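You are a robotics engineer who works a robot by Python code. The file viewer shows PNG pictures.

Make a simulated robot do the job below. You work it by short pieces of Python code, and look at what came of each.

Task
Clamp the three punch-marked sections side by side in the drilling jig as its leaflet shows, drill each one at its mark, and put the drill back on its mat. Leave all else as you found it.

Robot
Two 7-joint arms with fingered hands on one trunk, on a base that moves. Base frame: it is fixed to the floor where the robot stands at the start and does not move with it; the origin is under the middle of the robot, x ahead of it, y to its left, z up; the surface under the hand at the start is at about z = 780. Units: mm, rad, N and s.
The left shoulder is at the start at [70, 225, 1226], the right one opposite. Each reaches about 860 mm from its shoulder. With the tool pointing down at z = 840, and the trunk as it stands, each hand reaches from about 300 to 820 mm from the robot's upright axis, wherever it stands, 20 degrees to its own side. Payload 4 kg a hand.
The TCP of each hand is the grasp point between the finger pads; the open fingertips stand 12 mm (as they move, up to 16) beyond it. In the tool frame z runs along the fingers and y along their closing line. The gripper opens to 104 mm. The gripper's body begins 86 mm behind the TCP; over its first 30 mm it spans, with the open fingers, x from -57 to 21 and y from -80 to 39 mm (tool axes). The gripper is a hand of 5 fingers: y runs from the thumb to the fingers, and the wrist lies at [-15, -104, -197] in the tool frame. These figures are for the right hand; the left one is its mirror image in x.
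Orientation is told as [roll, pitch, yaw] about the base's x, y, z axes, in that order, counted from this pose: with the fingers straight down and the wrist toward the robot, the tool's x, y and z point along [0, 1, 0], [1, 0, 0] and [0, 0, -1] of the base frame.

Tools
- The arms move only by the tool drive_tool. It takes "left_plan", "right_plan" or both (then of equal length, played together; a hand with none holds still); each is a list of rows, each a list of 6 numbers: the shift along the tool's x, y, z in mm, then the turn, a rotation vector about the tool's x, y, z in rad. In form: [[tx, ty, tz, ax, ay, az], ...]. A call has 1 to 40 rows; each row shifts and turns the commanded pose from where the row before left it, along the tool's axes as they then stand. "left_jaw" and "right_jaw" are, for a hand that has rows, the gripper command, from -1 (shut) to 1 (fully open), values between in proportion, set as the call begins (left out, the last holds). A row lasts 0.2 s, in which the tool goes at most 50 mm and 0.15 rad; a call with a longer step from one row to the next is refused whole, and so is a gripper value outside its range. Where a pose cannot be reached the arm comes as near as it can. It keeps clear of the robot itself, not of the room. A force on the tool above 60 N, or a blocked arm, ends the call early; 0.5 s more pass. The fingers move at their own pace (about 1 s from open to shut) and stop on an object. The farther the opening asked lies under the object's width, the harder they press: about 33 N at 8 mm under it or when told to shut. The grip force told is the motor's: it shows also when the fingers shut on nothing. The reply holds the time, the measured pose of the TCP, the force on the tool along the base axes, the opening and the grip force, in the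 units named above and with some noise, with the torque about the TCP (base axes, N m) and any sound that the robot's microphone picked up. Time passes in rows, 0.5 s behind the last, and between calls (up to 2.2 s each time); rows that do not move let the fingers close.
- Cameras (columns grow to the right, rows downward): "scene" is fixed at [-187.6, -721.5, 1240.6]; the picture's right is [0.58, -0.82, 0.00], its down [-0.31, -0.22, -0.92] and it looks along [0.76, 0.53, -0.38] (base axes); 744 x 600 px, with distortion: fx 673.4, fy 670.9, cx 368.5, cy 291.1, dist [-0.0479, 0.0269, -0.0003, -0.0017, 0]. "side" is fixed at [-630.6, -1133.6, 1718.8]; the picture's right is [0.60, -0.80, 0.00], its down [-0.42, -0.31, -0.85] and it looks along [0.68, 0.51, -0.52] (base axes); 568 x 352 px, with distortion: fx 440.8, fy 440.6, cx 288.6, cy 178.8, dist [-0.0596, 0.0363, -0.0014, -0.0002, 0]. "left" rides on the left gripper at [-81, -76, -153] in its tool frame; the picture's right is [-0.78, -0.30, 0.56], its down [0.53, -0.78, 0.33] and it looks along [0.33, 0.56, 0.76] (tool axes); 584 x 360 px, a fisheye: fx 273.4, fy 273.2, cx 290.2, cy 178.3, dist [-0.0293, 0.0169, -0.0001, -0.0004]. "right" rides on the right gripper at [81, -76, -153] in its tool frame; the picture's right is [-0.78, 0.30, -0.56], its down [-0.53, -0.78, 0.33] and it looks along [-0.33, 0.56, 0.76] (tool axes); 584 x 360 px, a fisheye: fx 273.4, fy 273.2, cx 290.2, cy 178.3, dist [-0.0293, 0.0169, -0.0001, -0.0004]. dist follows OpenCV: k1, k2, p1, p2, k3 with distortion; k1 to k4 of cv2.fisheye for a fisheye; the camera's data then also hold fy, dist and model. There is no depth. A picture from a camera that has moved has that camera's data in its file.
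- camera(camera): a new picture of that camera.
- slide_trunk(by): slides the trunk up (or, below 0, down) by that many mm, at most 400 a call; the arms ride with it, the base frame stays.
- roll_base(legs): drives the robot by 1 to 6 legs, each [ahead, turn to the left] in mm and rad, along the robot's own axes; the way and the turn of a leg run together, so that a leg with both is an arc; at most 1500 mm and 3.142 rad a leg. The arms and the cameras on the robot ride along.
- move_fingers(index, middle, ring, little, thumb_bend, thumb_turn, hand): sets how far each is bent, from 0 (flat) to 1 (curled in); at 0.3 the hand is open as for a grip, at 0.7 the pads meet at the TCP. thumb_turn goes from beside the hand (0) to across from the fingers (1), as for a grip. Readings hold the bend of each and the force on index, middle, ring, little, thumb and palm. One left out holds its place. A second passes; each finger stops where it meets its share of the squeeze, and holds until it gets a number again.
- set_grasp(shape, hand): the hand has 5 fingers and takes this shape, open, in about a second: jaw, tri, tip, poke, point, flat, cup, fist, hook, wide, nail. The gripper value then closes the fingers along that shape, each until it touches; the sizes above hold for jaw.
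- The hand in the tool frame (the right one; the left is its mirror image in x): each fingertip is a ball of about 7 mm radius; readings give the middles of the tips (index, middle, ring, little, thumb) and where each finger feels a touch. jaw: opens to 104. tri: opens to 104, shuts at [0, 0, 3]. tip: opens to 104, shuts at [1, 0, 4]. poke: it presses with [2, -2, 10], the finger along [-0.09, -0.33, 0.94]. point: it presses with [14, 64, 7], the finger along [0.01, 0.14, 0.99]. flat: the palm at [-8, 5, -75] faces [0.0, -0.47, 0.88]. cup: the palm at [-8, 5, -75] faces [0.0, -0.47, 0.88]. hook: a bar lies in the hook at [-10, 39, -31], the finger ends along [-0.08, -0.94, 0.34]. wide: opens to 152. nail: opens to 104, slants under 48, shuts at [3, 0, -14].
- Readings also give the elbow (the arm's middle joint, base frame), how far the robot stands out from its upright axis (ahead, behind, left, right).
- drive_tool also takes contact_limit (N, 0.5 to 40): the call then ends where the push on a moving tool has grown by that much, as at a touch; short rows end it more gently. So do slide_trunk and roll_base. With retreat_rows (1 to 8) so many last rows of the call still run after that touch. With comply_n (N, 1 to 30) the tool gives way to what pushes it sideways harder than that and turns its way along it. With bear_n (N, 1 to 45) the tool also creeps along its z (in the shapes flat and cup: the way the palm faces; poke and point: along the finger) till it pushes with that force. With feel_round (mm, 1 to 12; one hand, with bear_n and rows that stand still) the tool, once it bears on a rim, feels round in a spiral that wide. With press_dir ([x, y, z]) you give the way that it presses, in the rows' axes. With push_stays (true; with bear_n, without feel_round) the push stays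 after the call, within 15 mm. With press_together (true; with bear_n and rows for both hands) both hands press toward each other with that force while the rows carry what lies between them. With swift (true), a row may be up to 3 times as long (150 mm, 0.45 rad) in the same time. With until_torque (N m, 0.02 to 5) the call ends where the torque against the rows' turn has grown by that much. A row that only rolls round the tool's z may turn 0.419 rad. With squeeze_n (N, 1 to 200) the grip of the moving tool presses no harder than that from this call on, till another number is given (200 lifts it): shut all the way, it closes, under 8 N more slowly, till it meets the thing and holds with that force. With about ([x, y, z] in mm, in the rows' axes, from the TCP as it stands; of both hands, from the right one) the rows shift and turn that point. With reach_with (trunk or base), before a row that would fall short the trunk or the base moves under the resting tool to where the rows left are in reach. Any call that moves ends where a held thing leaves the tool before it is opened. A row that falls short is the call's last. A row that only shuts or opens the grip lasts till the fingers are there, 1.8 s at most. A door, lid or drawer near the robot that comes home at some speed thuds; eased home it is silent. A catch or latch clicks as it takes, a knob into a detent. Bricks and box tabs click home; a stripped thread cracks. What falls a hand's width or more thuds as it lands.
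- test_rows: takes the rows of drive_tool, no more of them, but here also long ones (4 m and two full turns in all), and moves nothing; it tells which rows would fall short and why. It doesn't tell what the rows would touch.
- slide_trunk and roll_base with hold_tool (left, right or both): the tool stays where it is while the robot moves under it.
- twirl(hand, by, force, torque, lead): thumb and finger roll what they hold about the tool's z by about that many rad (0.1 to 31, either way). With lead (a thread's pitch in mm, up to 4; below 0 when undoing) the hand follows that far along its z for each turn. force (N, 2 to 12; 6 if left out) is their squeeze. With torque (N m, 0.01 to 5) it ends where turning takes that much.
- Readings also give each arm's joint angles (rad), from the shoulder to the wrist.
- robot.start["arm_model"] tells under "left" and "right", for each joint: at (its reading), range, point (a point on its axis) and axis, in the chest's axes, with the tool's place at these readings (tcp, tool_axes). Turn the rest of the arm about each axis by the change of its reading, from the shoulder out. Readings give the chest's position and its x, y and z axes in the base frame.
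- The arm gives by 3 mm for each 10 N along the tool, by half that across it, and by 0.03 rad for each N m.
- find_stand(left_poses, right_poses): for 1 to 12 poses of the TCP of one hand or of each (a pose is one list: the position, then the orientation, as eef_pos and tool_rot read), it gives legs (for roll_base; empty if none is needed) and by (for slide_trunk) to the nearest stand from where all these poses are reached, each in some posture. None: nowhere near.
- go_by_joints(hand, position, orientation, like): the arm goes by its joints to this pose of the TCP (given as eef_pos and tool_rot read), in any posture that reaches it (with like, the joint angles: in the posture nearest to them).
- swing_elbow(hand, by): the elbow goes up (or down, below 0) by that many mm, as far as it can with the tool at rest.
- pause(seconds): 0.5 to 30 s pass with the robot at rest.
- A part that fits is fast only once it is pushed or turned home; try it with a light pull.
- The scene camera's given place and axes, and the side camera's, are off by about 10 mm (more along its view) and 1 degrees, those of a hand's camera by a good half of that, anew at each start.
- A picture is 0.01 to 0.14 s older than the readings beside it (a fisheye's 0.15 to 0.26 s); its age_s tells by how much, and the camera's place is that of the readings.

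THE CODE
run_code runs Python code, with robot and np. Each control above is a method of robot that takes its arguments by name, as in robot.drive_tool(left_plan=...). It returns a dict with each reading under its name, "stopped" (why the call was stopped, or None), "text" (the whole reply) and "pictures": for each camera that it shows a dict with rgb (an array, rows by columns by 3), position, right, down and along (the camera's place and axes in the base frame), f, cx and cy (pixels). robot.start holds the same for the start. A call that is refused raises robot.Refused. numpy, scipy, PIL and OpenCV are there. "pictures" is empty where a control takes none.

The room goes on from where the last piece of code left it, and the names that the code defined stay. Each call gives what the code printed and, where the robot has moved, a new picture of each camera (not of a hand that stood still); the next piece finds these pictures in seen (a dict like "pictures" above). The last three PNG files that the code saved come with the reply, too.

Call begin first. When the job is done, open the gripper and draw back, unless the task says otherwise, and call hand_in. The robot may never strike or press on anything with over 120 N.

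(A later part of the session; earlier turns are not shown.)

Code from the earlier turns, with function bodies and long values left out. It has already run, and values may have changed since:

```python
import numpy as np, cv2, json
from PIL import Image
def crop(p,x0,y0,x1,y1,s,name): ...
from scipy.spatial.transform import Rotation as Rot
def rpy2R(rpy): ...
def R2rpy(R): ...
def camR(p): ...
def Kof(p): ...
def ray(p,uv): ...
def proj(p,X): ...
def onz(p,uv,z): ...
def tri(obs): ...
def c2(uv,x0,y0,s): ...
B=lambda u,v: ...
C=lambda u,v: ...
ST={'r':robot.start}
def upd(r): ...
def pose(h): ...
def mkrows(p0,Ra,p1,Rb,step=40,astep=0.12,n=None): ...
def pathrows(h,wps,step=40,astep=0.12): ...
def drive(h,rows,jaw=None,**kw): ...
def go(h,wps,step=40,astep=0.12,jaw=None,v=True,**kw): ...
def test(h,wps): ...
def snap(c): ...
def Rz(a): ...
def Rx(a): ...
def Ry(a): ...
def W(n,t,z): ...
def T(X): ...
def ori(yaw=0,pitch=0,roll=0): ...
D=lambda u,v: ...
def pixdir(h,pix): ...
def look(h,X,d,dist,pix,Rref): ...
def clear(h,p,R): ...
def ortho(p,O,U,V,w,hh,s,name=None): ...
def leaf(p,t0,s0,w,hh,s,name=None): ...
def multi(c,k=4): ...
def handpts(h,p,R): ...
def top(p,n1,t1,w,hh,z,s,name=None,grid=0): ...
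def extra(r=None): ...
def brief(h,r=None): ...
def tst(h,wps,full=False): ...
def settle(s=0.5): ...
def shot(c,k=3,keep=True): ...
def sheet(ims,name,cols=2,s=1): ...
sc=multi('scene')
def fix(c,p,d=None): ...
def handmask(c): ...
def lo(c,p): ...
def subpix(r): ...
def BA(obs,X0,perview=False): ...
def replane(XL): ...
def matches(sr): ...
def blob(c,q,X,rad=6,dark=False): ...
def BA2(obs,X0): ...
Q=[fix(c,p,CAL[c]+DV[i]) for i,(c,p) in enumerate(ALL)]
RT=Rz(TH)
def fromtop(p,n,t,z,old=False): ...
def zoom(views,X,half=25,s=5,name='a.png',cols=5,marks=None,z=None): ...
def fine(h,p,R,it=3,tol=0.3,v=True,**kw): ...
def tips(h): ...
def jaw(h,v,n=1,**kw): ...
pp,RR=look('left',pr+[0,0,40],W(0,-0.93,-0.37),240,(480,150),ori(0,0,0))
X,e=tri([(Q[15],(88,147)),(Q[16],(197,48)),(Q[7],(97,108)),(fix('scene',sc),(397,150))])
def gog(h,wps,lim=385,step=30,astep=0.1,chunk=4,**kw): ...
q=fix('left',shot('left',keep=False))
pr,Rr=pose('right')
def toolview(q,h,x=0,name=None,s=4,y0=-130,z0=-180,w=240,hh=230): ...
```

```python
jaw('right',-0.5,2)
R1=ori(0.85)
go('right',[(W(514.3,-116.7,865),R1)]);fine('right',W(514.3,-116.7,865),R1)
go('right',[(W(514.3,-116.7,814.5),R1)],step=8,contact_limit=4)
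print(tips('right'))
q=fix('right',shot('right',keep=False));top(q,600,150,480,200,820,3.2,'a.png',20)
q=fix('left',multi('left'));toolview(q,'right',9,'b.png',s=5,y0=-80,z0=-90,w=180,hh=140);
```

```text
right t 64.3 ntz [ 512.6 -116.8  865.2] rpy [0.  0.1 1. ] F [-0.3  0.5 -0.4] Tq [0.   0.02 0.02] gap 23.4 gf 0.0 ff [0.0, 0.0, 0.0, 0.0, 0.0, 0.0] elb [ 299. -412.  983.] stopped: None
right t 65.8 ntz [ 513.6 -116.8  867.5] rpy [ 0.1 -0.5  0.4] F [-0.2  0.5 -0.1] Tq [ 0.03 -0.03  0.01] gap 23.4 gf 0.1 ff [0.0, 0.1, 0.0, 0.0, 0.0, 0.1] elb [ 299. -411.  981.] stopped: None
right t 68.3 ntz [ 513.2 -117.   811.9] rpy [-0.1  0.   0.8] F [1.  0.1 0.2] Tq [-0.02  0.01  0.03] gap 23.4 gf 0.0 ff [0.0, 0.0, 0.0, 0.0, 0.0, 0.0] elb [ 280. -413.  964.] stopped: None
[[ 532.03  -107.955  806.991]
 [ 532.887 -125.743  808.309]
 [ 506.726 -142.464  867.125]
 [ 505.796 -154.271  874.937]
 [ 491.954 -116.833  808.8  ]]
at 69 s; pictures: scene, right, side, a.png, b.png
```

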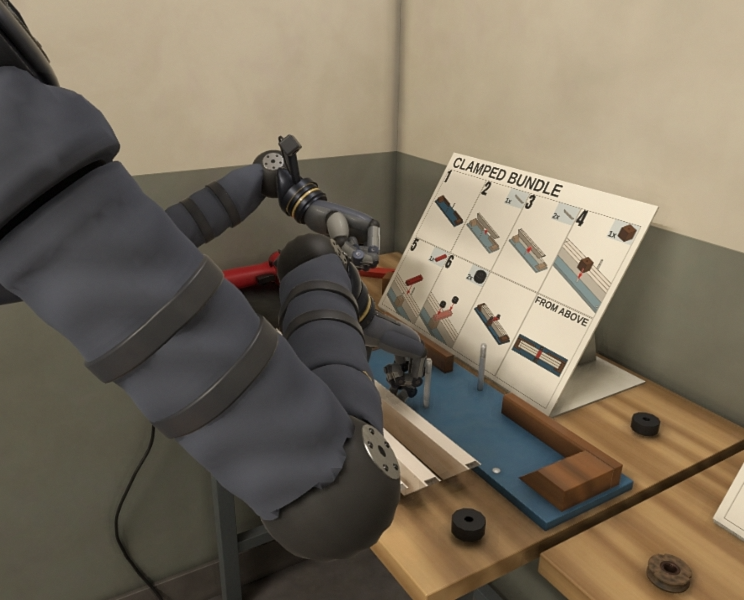

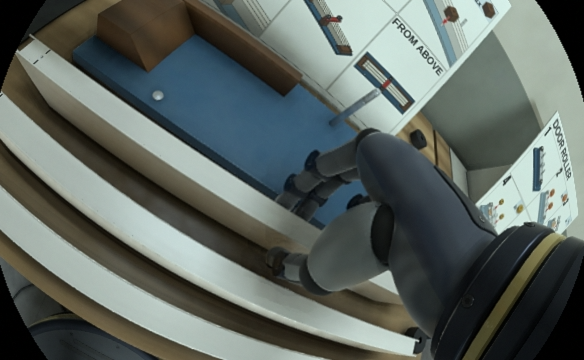

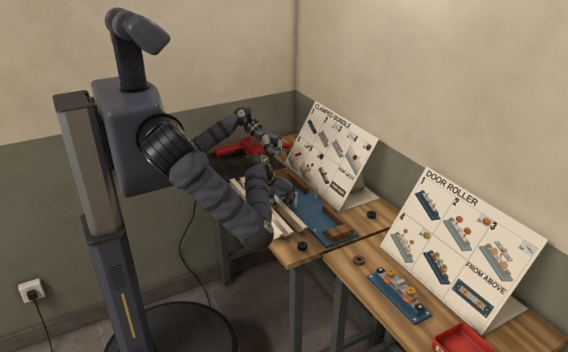

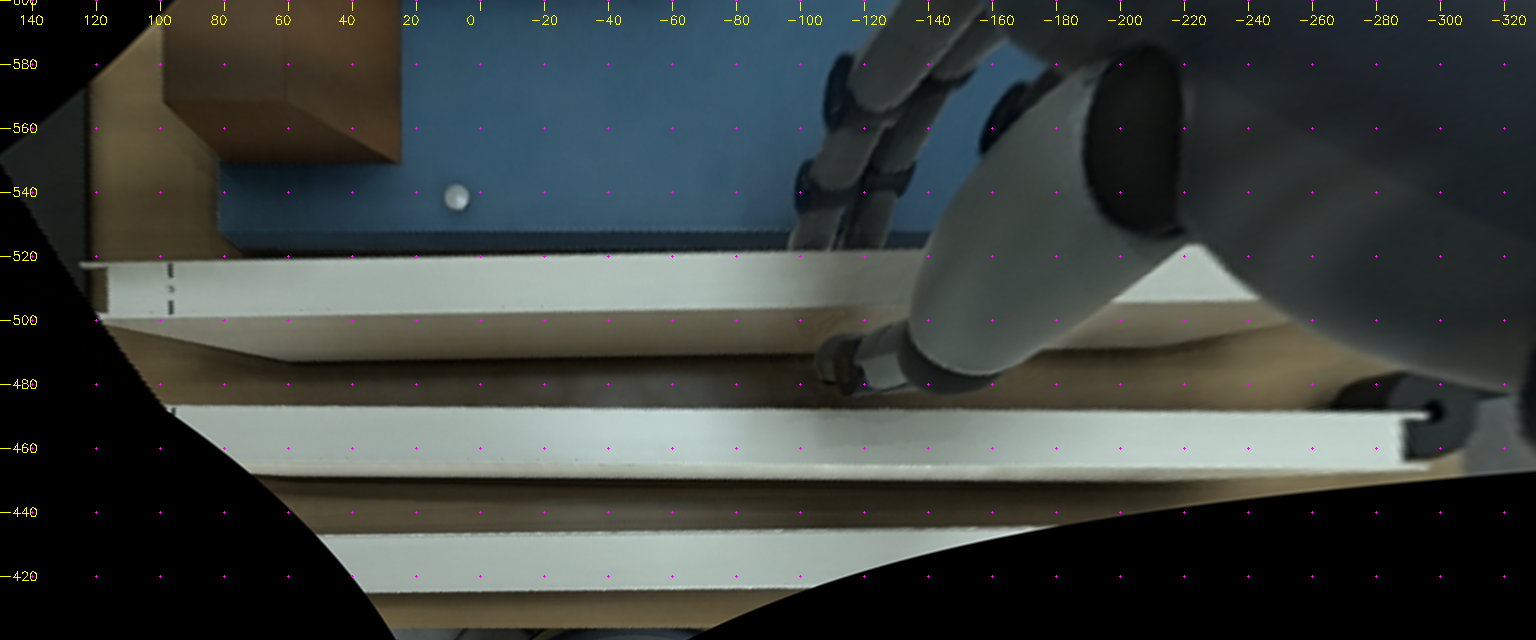

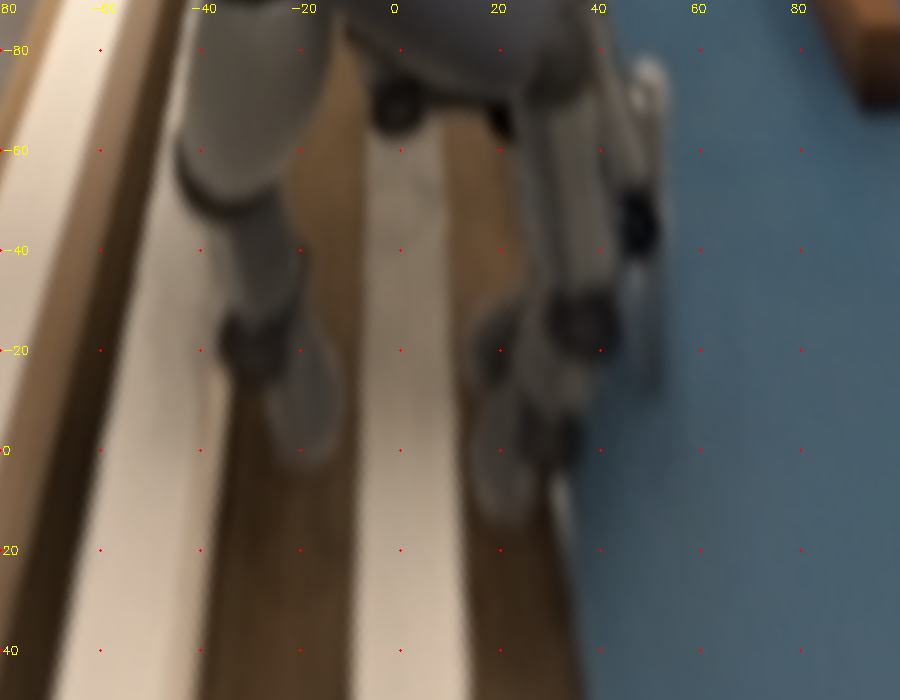

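```python
def rel(h,d,rv=(0,0,0),n=None,step=10,jaw=None,hold=0,v=True,astep=0.1,**kw):
    # shift d and turn rv given in bench axes, from the commanded pose
    p,R=pose(h);Rb=Rot.from_rotvec(RT@np.radians(np.array(rv,float))).as_matrix()@R
    rows=mkrows(p,R,p+RT@np.array(d,float),Rb,step,astep,n)+[[0]*6]*hold
    r=drive(h,rows,jaw,**kw)
    if v:brief(h)
    return r
r=drive('right',[[0]*6]*3,-1,squeeze_n=25);brief('right');print(r['right_fingertips'])
rel('right',(0,0,20),step=5,hold=2);print(ST['r']['right_fingertips'])
q=fix('right',shot('right',keep=False));top(q,600,150,480,200,840,3.2,'a.png',20);
```

```text
right t 70.4 ntz [ 513.2 -117.   811.8] rpy [-0.1  0.   0.8] F [ 0.1 -0.3 -0.2] Tq [ 0.02 -0.05 -0.09] gap 10.4 gf 24.7 ff [14.1, 10.6, 0.0, 0.1, 24.8, 0.1] elb [ 280. -413.  964.] stopped: None
   >> left_mean force: [0.01, -0.25, 0.25]
   >> right_mean force: [0.13, -0.05, 0.07]
   >> right_touch: [[10.4, 8.9, 4.1], [-9.5, 9.5, 3.9], -, -, [0.4, -8.8, 3.2]]
[[9.6, 13.3, 3.7], [-8.6, 13.9, 4.2], [-24.3, -7.4, -62.2], [-35.8, -7.2, -67.5], [-0.1, -13.8, 3.4]]
right t 71.7 ntz [ 514.4 -117.6  832.8] rpy [-0.2  0.1  0.8] F [-0.1 -0.2 -1.7] Tq [-0.06  0.01  0.  ] gap 10.3 gf 25.0 ff [12.8, 11.7, 0.1, 0.1, 24.5, 0.1] elb [ 290. -416.  975.] stopped: None
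   >> left_mean force: [0.09, 0.06, -0.05]
   >> right_mean force: [-0.08, -0.34, -1.37]
   >> right_touch: [[10.6, 7.8, 4.0], [-8.5, 9.5, 3.9], -, -, [0.2, -8.6, 3.6]]
[[10.0, 12.5, 4.2], [-8.6, 13.9, 4.2], [-24.9, -3.5, -66.0], [-37.5, -5.2, -70.3], [-0.1, -13.8, 3.4]]
at 72 s; pictures: scene, right, side, a.png
```

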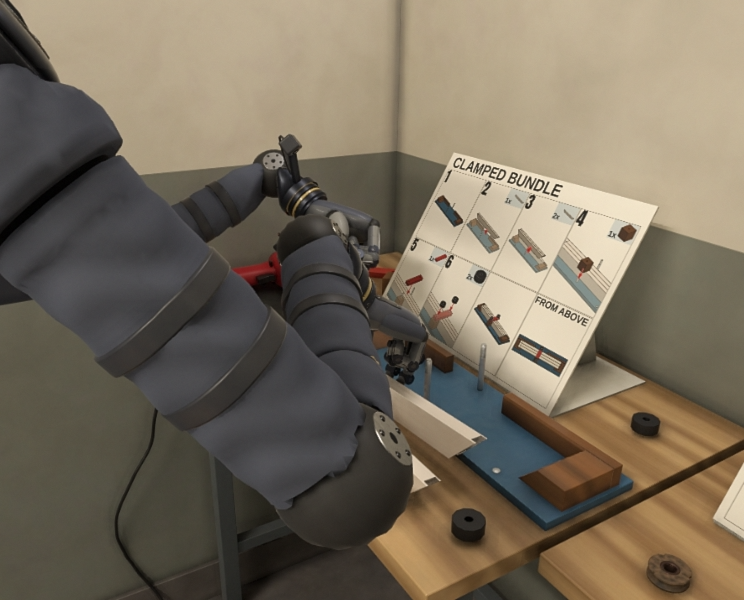

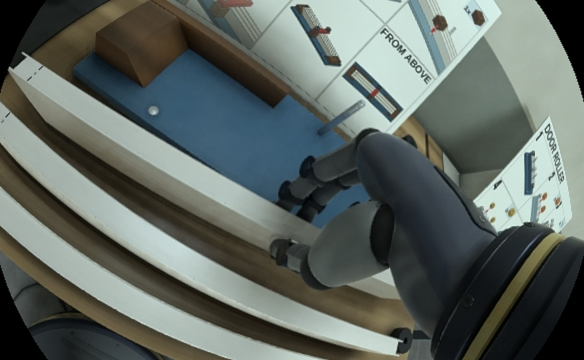

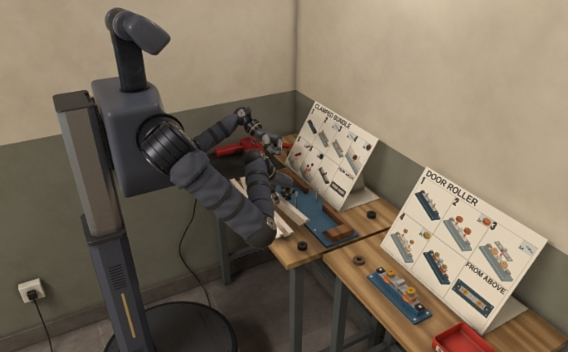

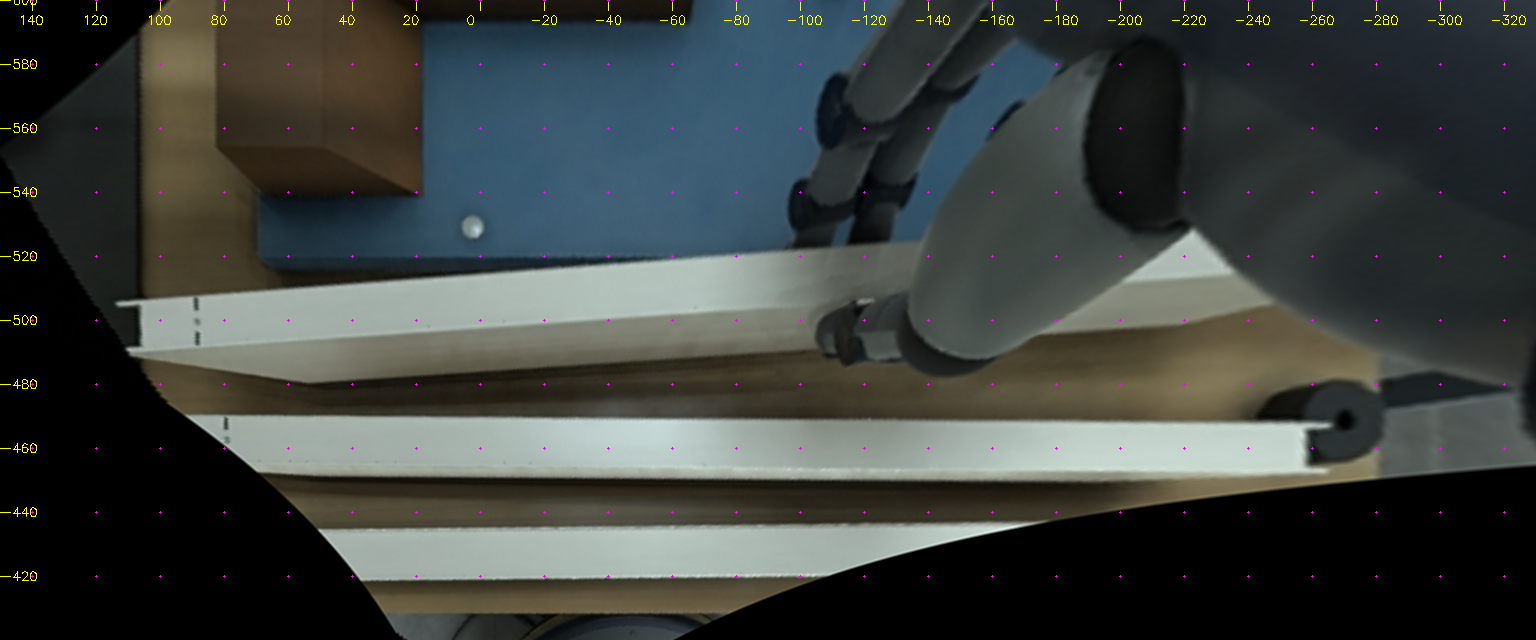

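```python
gog('left',[(W(570,215,975),ori(-10,0,-20))])
rel('right',(0,0,90),step=15,hold=2)
qr=fix('right',shot('right',keep=False));ql=fix('left',multi('left'));qs=fix('scene',multi('scene'))
sheet([top(qr,600,150,480,160,925,3.2,None,20),top(ql,600,150,480,160,925,3.2,None,20)],'a.png',1);print(T(qr['position']),T(ql['position']))
```

```text
left t 74.6 ntz [567.5 214.7 975.6] rpy [-20.    0.1  -9.8] F [-0.4  0.7  1.6] Tq [-0.01 -0.02 -0.01] gap 0.0 gf 0.1 ff [0.0, 0.1, 0.0, 0.0, 0.0, 0.0] elb [227. 315. 974.] stopped: None
   >> right_touch: [[11.5, 7.0, 3.6], [-8.5, 9.0, 3.6], -, -, [0.7, -10.2, 2.6]]
right t 76.6 ntz [ 514.7 -116.9  921.3] rpy [-0.3  0.1  1. ] F [ 0.1 -0.3 -2.2] Tq [-0.04 -0.02 -0.04] gap 11.4 gf 25.5 ff [19.9, 4.9, 0.1, 0.0, 22.3, 0.0] elb [ 324. -405.  994.] stopped: None
   >> left_mean force: [-0.07, -0.57, -0.38]
   >> right_mean force: [-0.03, 0.03, -1.23]
   >> right_touch: [[1.9, 8.9, 3.2], [-7.4, 7.0, 1.2], -, -, [2.6, -10.6, 3.3]]
[ 437.334  -37.324 1077.231] [ 486.581  196.619 1149.191]
at 77 s; pictures: scene, right, left, side, a.png
```

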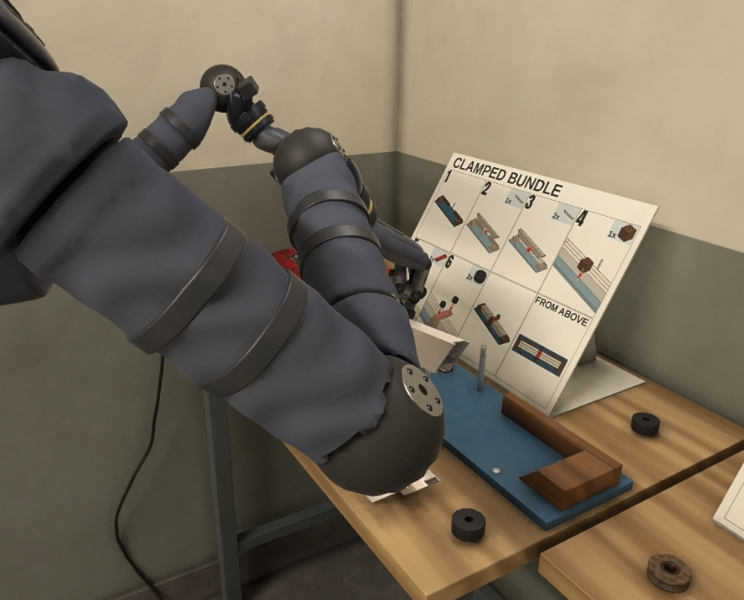

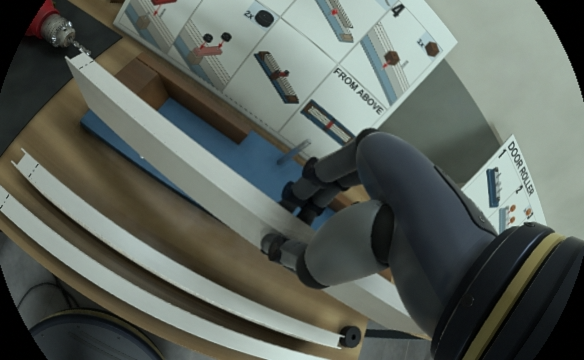

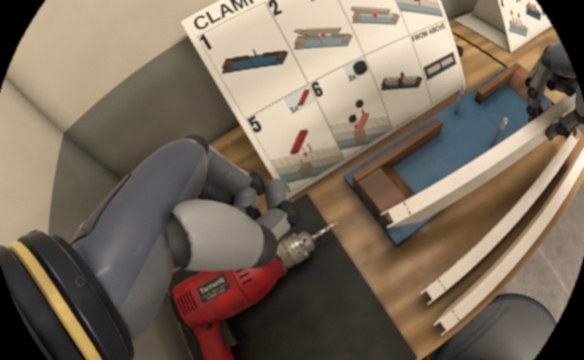

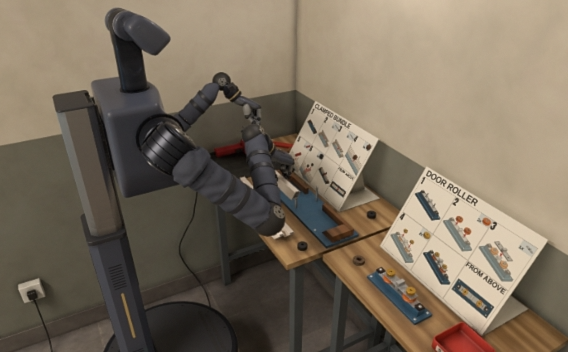

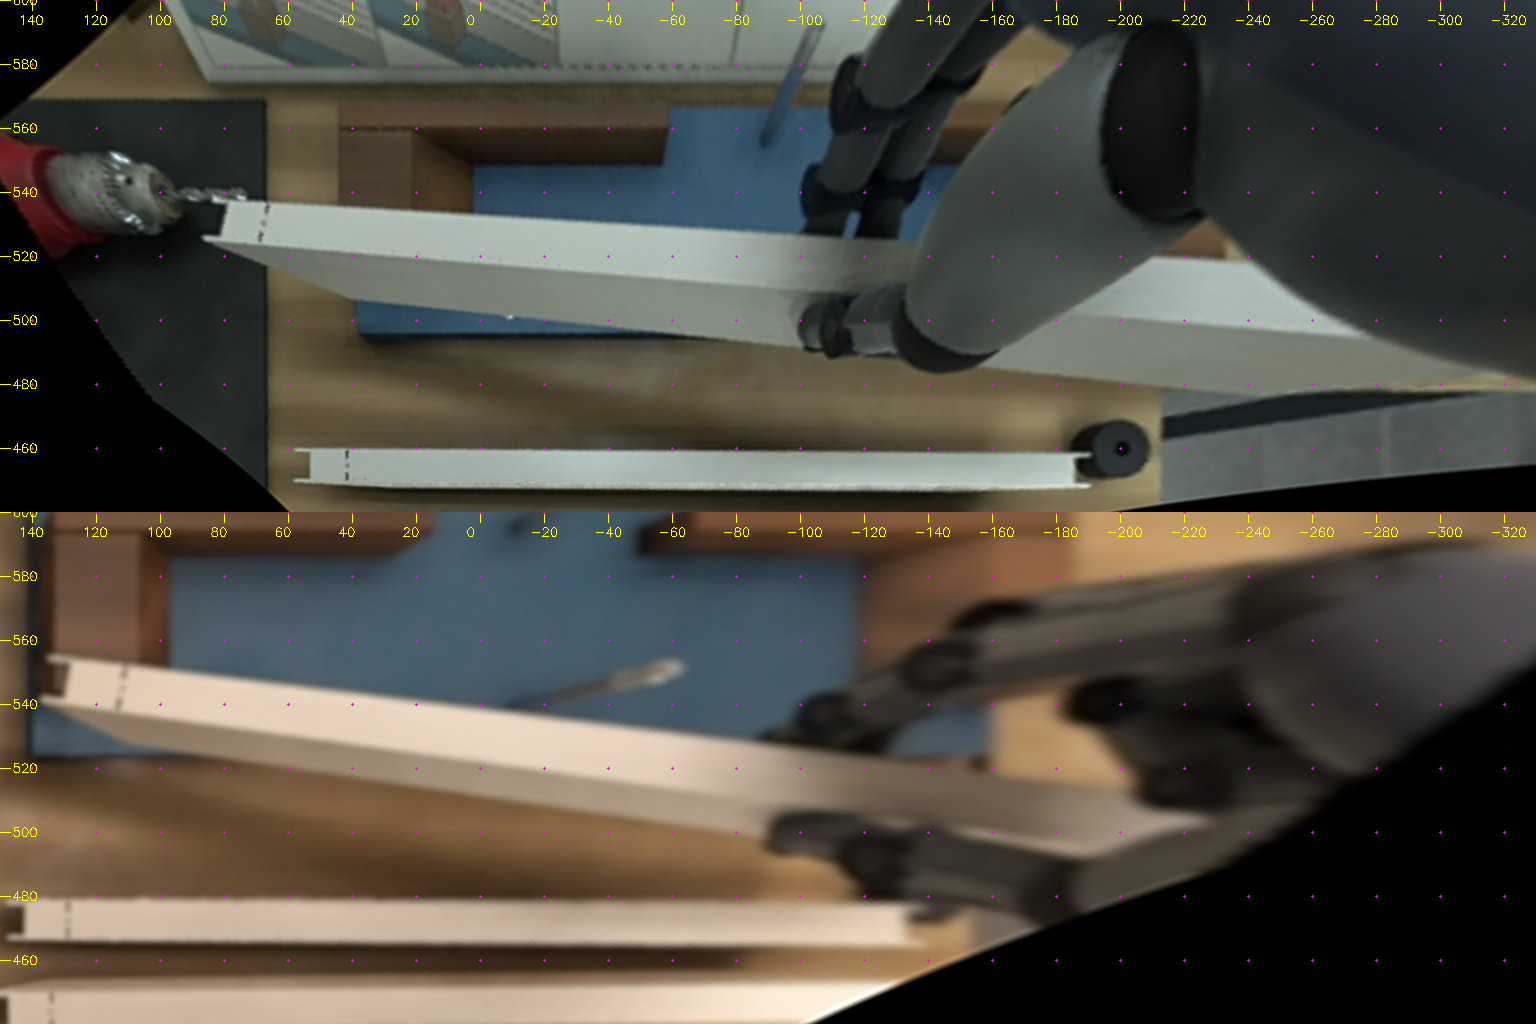

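```python
rel('right',(-3,0,0),(6,0,11),n=8,hold=2)
qr=fix('right',shot('right',keep=False));ql=fix('left',multi('left'))
sheet([top(qr,600,150,480,160,905,3.2,None,20),top(ql,600,150,480,160,905,3.2,None,20)],'a.png',1);print(T(qr['position']),T(ql['position']))
```

```text
right t 79.3 ntz [ 511.2 -116.1  922.9] rpy [ 6.  -0.5 11.9] F [ 0.3  0.1 -0.6] Tq [-0.08 -0.02 -0.01] gap 10.8 gf 24.4 ff [13.9, 12.0, 0.0, 0.0, 25.8, 0.1] elb [ 306. -438.  995.] stopped: None
   >> left_mean force: [-0.11, -0.16, -0.18]
   >> right_mean force: [0.02, 0.16, -1.8]
   >> right_touch: [[9.8, 6.7, 3.8], [-8.9, 9.9, 3.0], -, -, [1.2, -10.1, 3.0]]
[ 421.793  -70.296 1085.189] [ 486.714  196.57  1149.091]
at 80 s; pictures: scene, right, side, a.png
```

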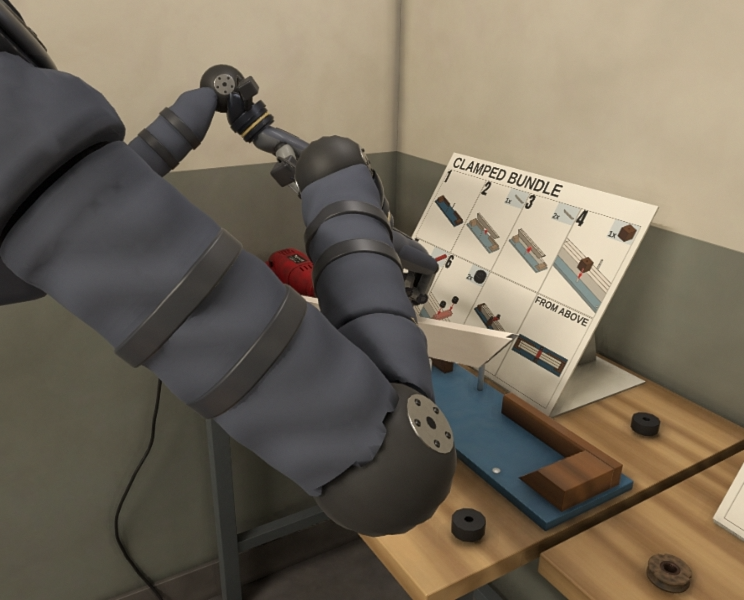

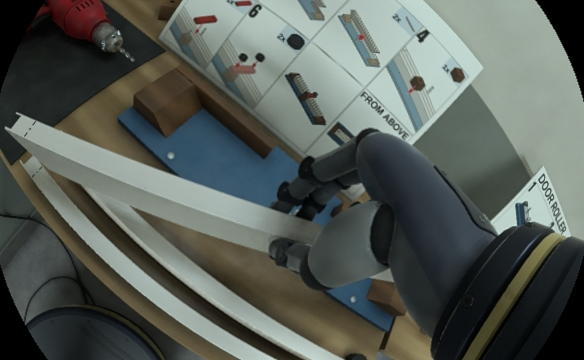

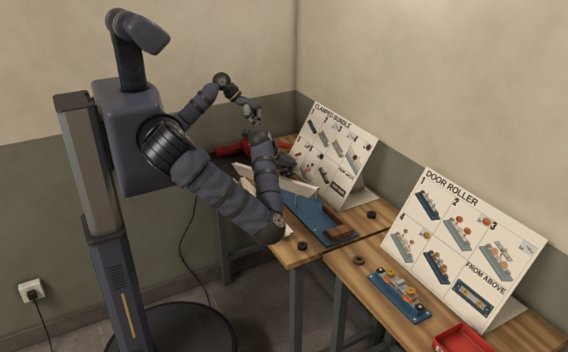

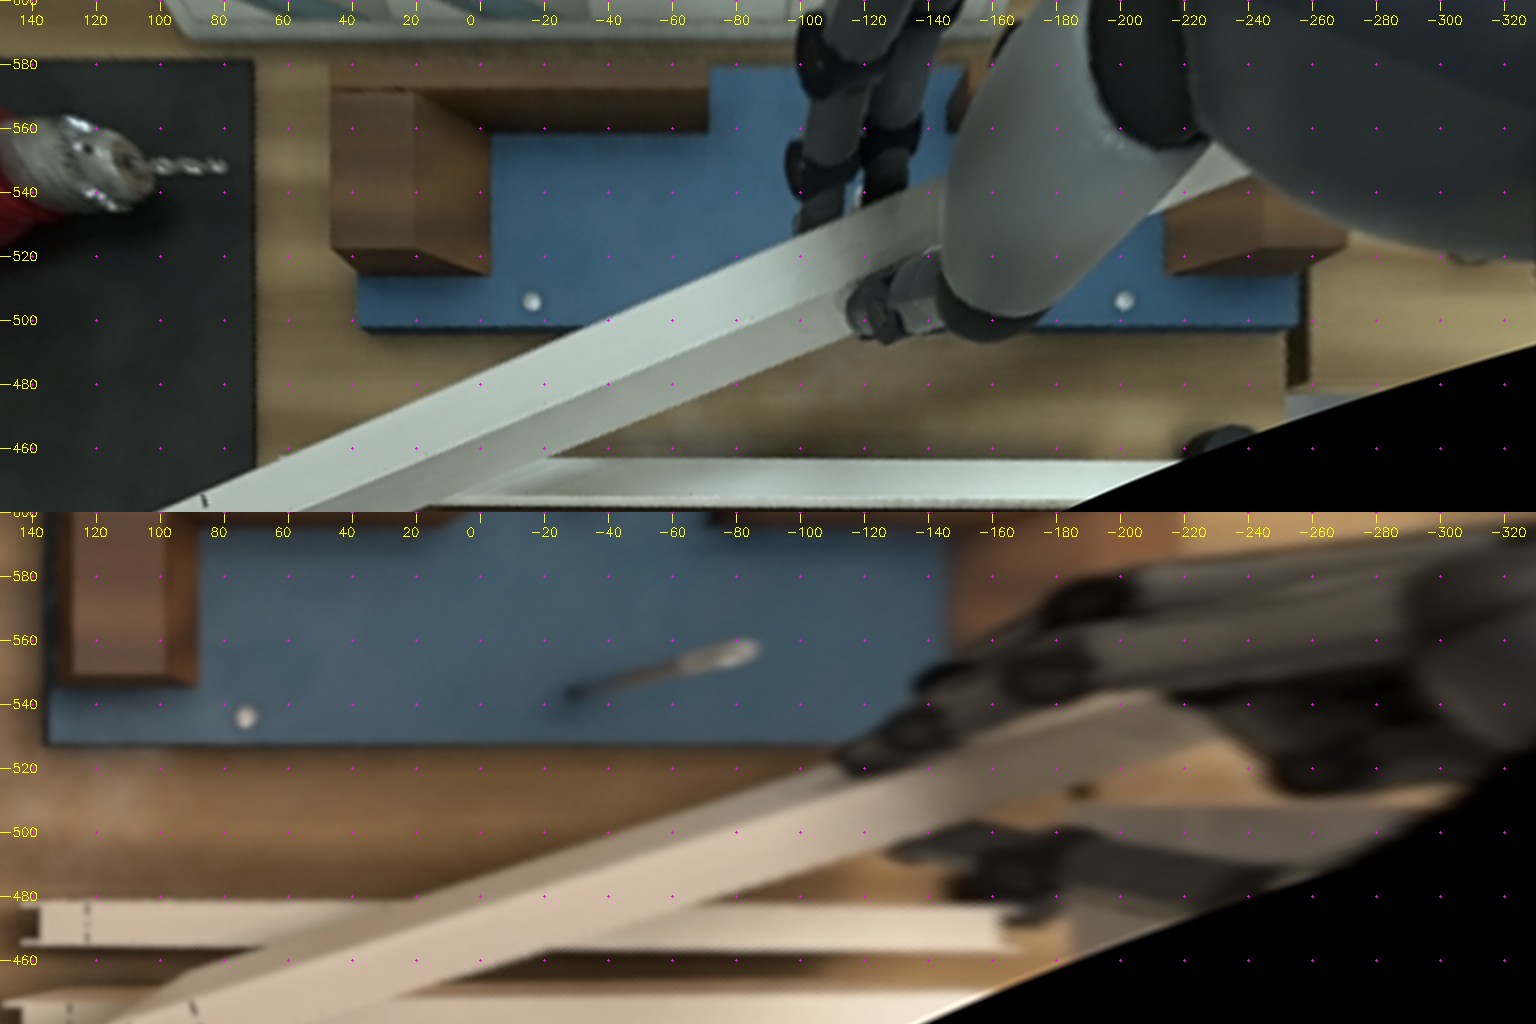

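```python
ims=[];
for k in range(3):
    p=snap('right');ims.append(p);r=settle();print(r['time'],r['right_finger forces'],r['right_fingertips'][:2],r['right_fingertips'][4])
rel('right',(0,0,0),(0,0,-11),n=10,hold=2)
for k in range(6):
    p=snap('right');ims.append(p);r=settle();print(r['time'],r['right_finger forces'],r['right_fingertips'][:2],r['right_fingertips'][4])
sheet(ims,'a.png',3)
```

```text
80.3 [14.3, 11.5, 0.0, 0.0, 25.6, 0.0] [[10.7, 11.3, 3.2], [-9.4, 13.8, 4.2]] [0.0, -14.9, 3.0]
80.8 [15.5, 9.5, 0.0, 0.0, 25.1, 0.0] [[6.9, 11.5, 4.8], [-10.2, 12.9, 3.1]] [0.0, -14.9, 3.0]
81.3 [15.7, 8.2, 0.1, 0.0, 23.8, 0.1] [[6.8, 12.2, 5.2], [-8.6, 11.3, 2.9]] [4.4, -13.5, 3.0]
right t 84.2 ntz [ 511.1 -115.8  922.3] rpy [ 6.  -0.7  0.9] F [ 0.3  0.3 -1.9] Tq [-0.   -0.02  0.03] gap 10.8 gf 25.1 ff [19.2, 4.6, 0.0, 0.0, 22.4, 0.0] elb [ 307. -418.  990.] stopped: None
   >> left_mean force: [0.32, -0.23, -0.38]
   >> right_mean force: [-0.21, 0.16, -1.53]
   >> right_touch: [[3.2, 8.3, 3.2], [-6.6, 4.6, 1.7], -, -, [5.2, -10.6, 3.8]]
84.7 [16.3, 8.2, 0.1, 0.1, 24.3, 0.0] [[6.5, 13.6, 4.3], [-8.8, 10.9, 3.7]] [7.2, -12.8, 2.1]
85.2 [15.0, 10.6, 0.0, 0.0, 25.5, 0.1] [[6.6, 14.2, 3.5], [-9.1, 13.2, 3.9]] [3.7, -13.4, 2.0]
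85.7 [13.0, 11.1, 0.0, 0.1, 23.9, 0.2] [[6.9, 13.7, 4.2], [-8.6, 14.0, 3.7]] [-0.4, -14.0, 2.6]
86.2 [13.0, 11.4, 0.1, 0.0, 23.4, 0.0] [[6.2, 13.6, 3.6], [-6.7, 14.8, 4.2]] [-1.4, -13.9, 2.3]
86.7 [13.0, 11.5, 0.0, 0.0, 23.6, 0.1] [[6.2, 13.6, 3.6], [-6.7, 14.8, 4.2]] [-1.4, -13.9, 2.3]
87.2 [13.0, 11.4, 0.0, 0.0, 23.6, 0.1] [[6.2, 13.6, 3.6], [-6.7, 14.8, 4.2]] [-1.4, -13.9, 2.3]
at 87 s; pictures: scene, right, side, a.png
```

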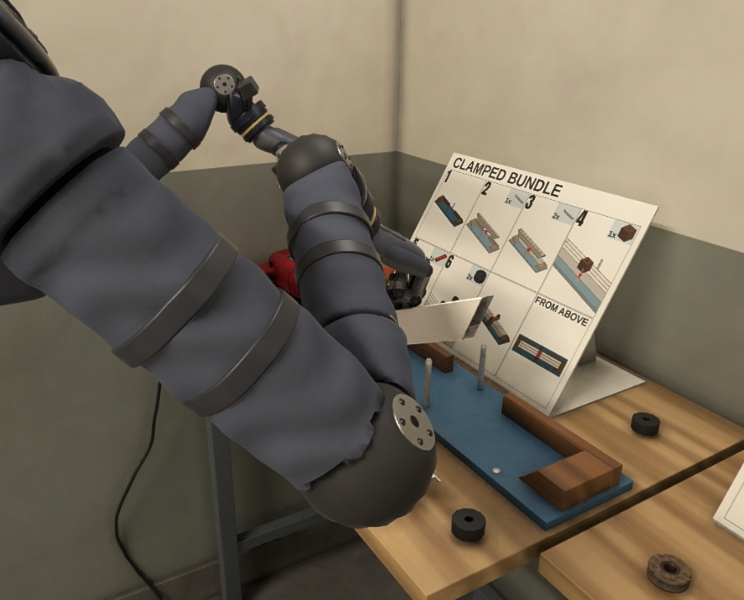

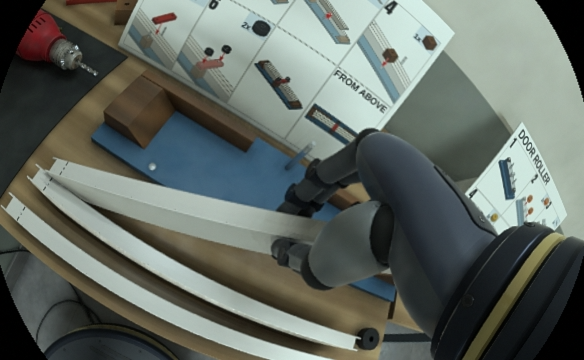

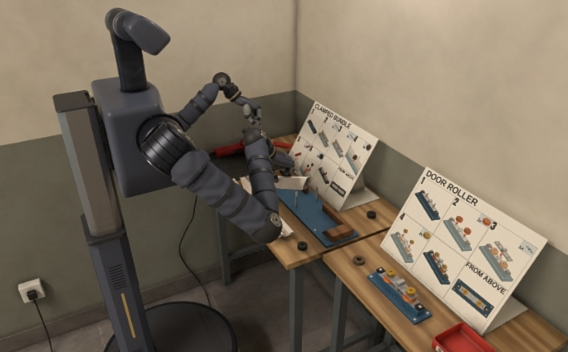

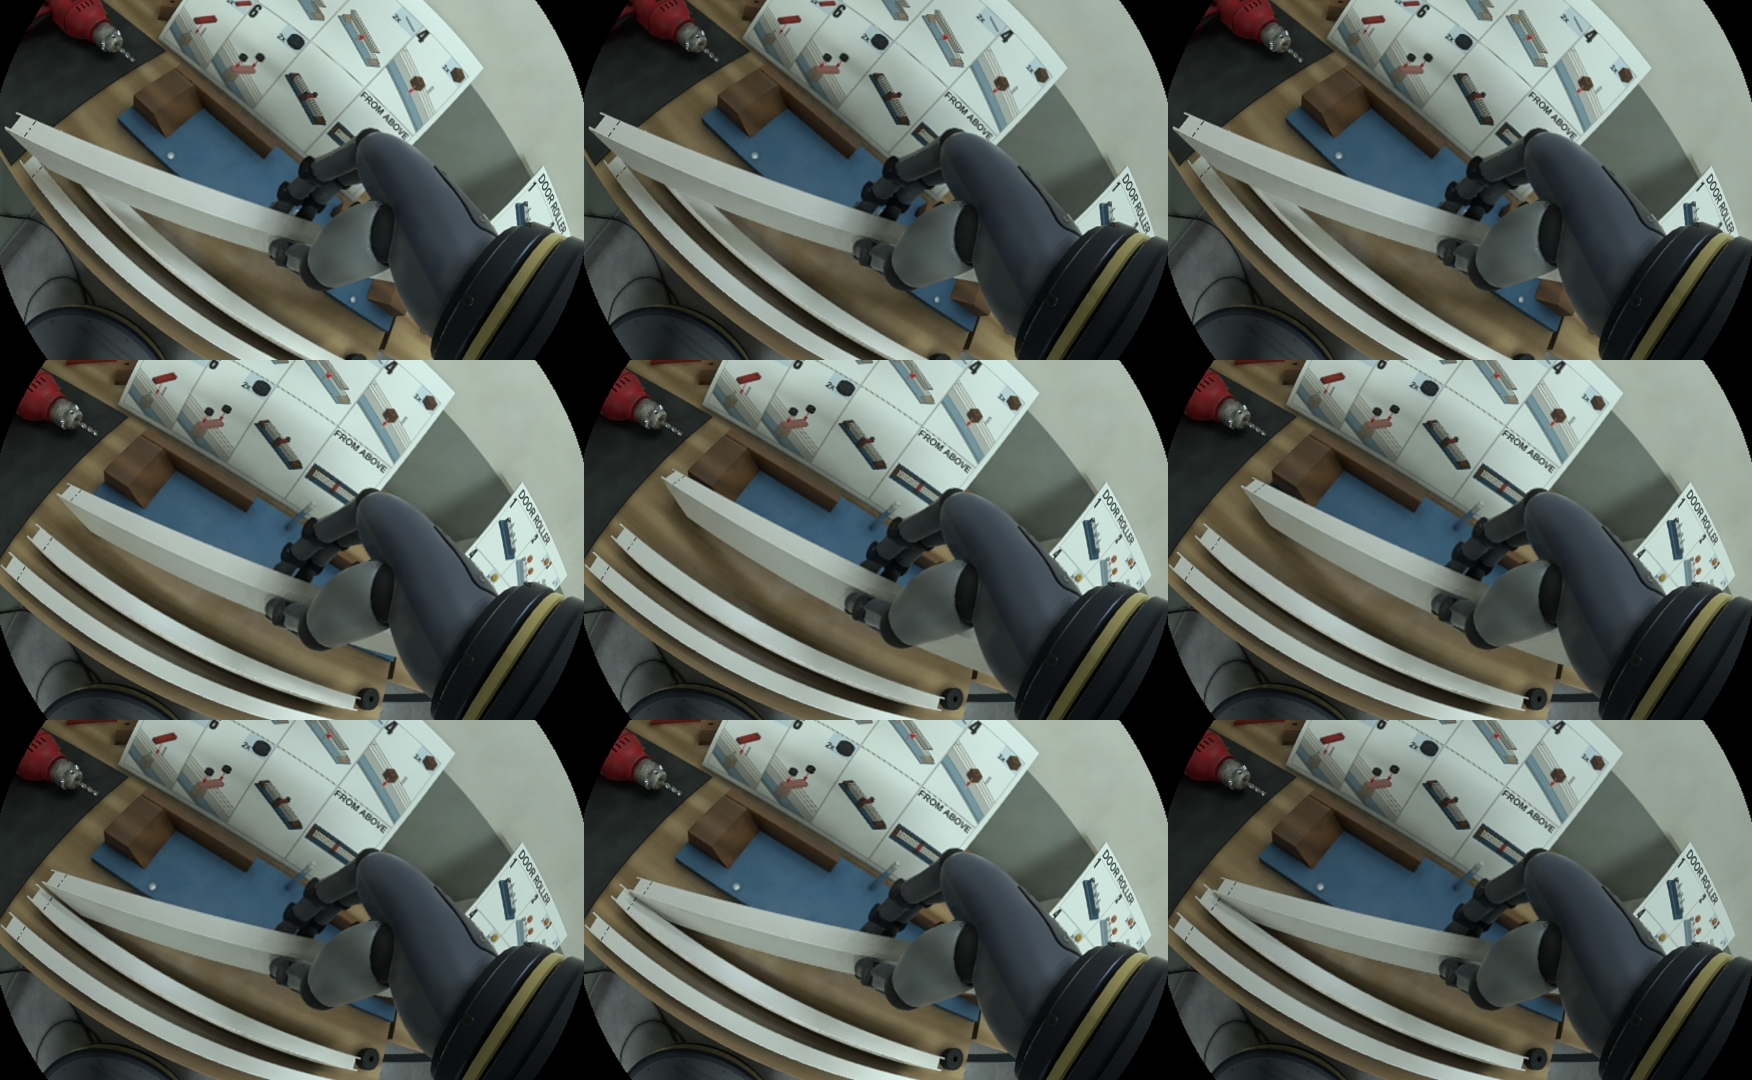

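```python
qr=fix('right',multi('right'));ql=fix('left',multi('left'));qs=fix('scene',multi('scene'))
sheet([top(qr,580,170,300,180,820,4,None,20),top(ql,580,170,300,180,820,4,None,20)],'a.png',1);print(T(qr['position']),T(ql['position']))
Image.fromarray(ql['rgb']).resize((1168,720),Image.BICUBIC).save('b.png');brief('right')
```

```text
[ 432.158  -53.087 1083.985] [ 486.714  196.569 1149.09 ]
right t 87.2 ntz [ 511.2 -115.9  922.4] rpy [ 5.9 -0.7  0.9] F [-0.7 -1.  -1.3] Tq [-0.05 -0.02 -0.05] gap 10.2 gf 25.3 ff [13.0, 11.4, 0.0, 0.0, 23.6, 0.1] elb [ 307. -418.  990.] stopped: None
   >> left_mean force: [0.28, -0.1, -0.09]
   >> right_mean force: [0.13, -0.46, -1.27]
   >> right_touch: [[5.2, 8.9, 4.3], [-8.5, 10.1, 3.8], -, -, [-0.3, -8.1, 3.3]]
at 87 s; pictures: a.png, b.png
```

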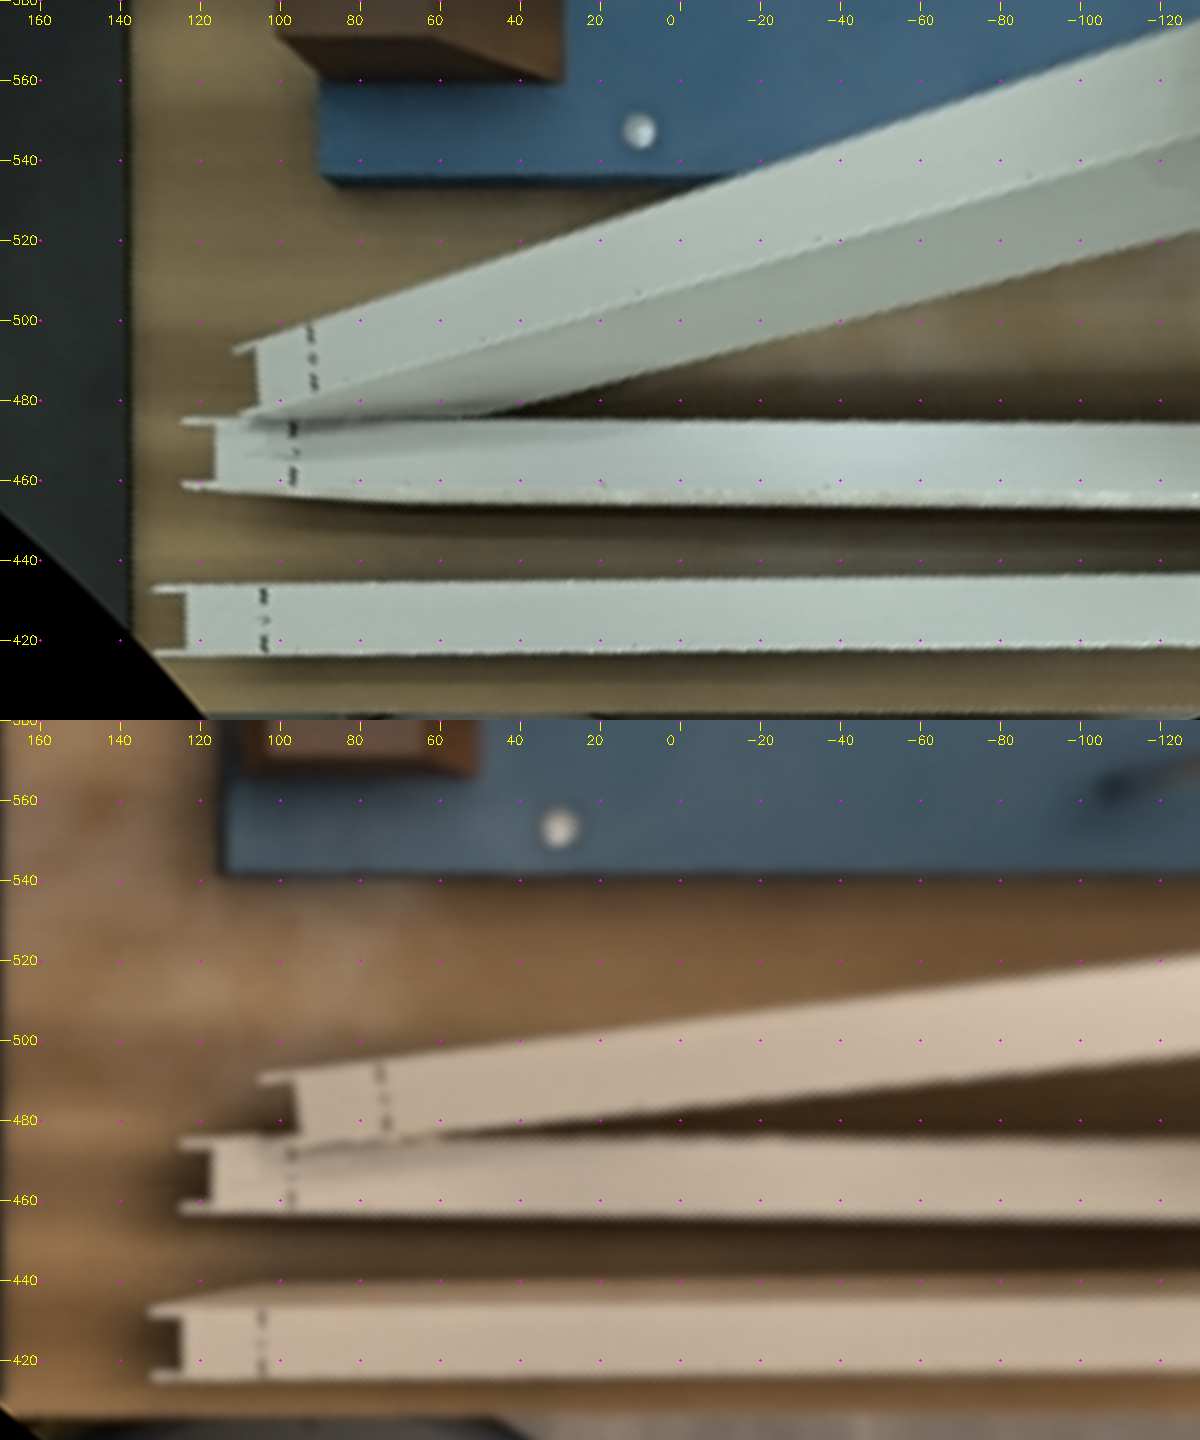

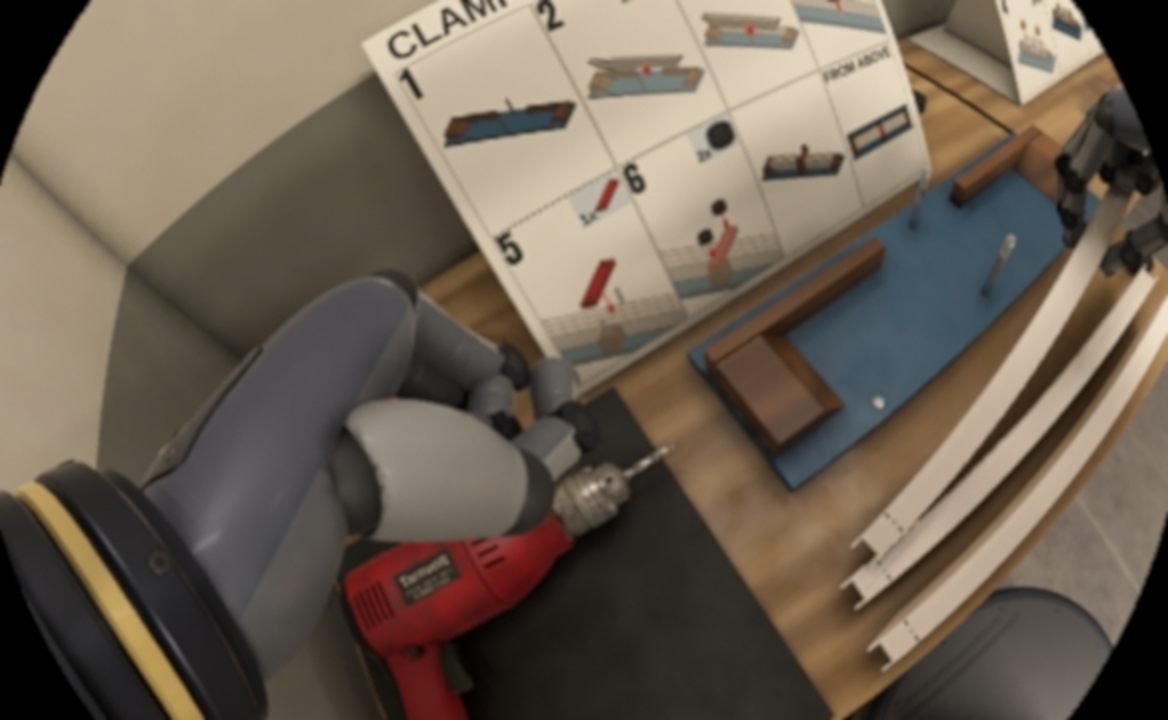

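```python
p,R=pose('right')
rows=pathrows('right',[(p+W(7,0,0),None)],step=3.5)+[[0,0,0,0,0,0]]*0
rows+=mkrows(p+W(7,0,0),R,p+W(7,0,-34),R,6)
r=drive('right',rows+[[0]*6]*2);brief('right')
qr=fix('right',shot('right',keep=False));ql=fix('left',multi('left'))
sheet([top(qr,580,170,300,180,820,4,None,20),top(ql,580,170,300,180,820,4,None,20)],'a.png',1)
```

```text
right t 89.4 ntz [ 518.9 -115.3  889.9] rpy [ 5.8 -0.6  0.9] F [ 0.5 -0.8 -0.7] Tq [-0.03 -0.03 -0.02] gap 9.7 gf 25.1 ff [11.7, 12.4, 0.0, 0.0, 24.0, 0.1] elb [ 296. -422.  981.] stopped: None
   >> left_mean force: [-0.04, 0.09, -0.26]
   >> right_mean force: [0.08, -0.28, -1.52]
   >> right_touch: [[8.5, 7.9, 4.4], [-7.7, 10.2, 4.1], -, -, [-1.1, -9.3, 2.6]]
at 90 s; pictures: scene, right, side, a.png
```

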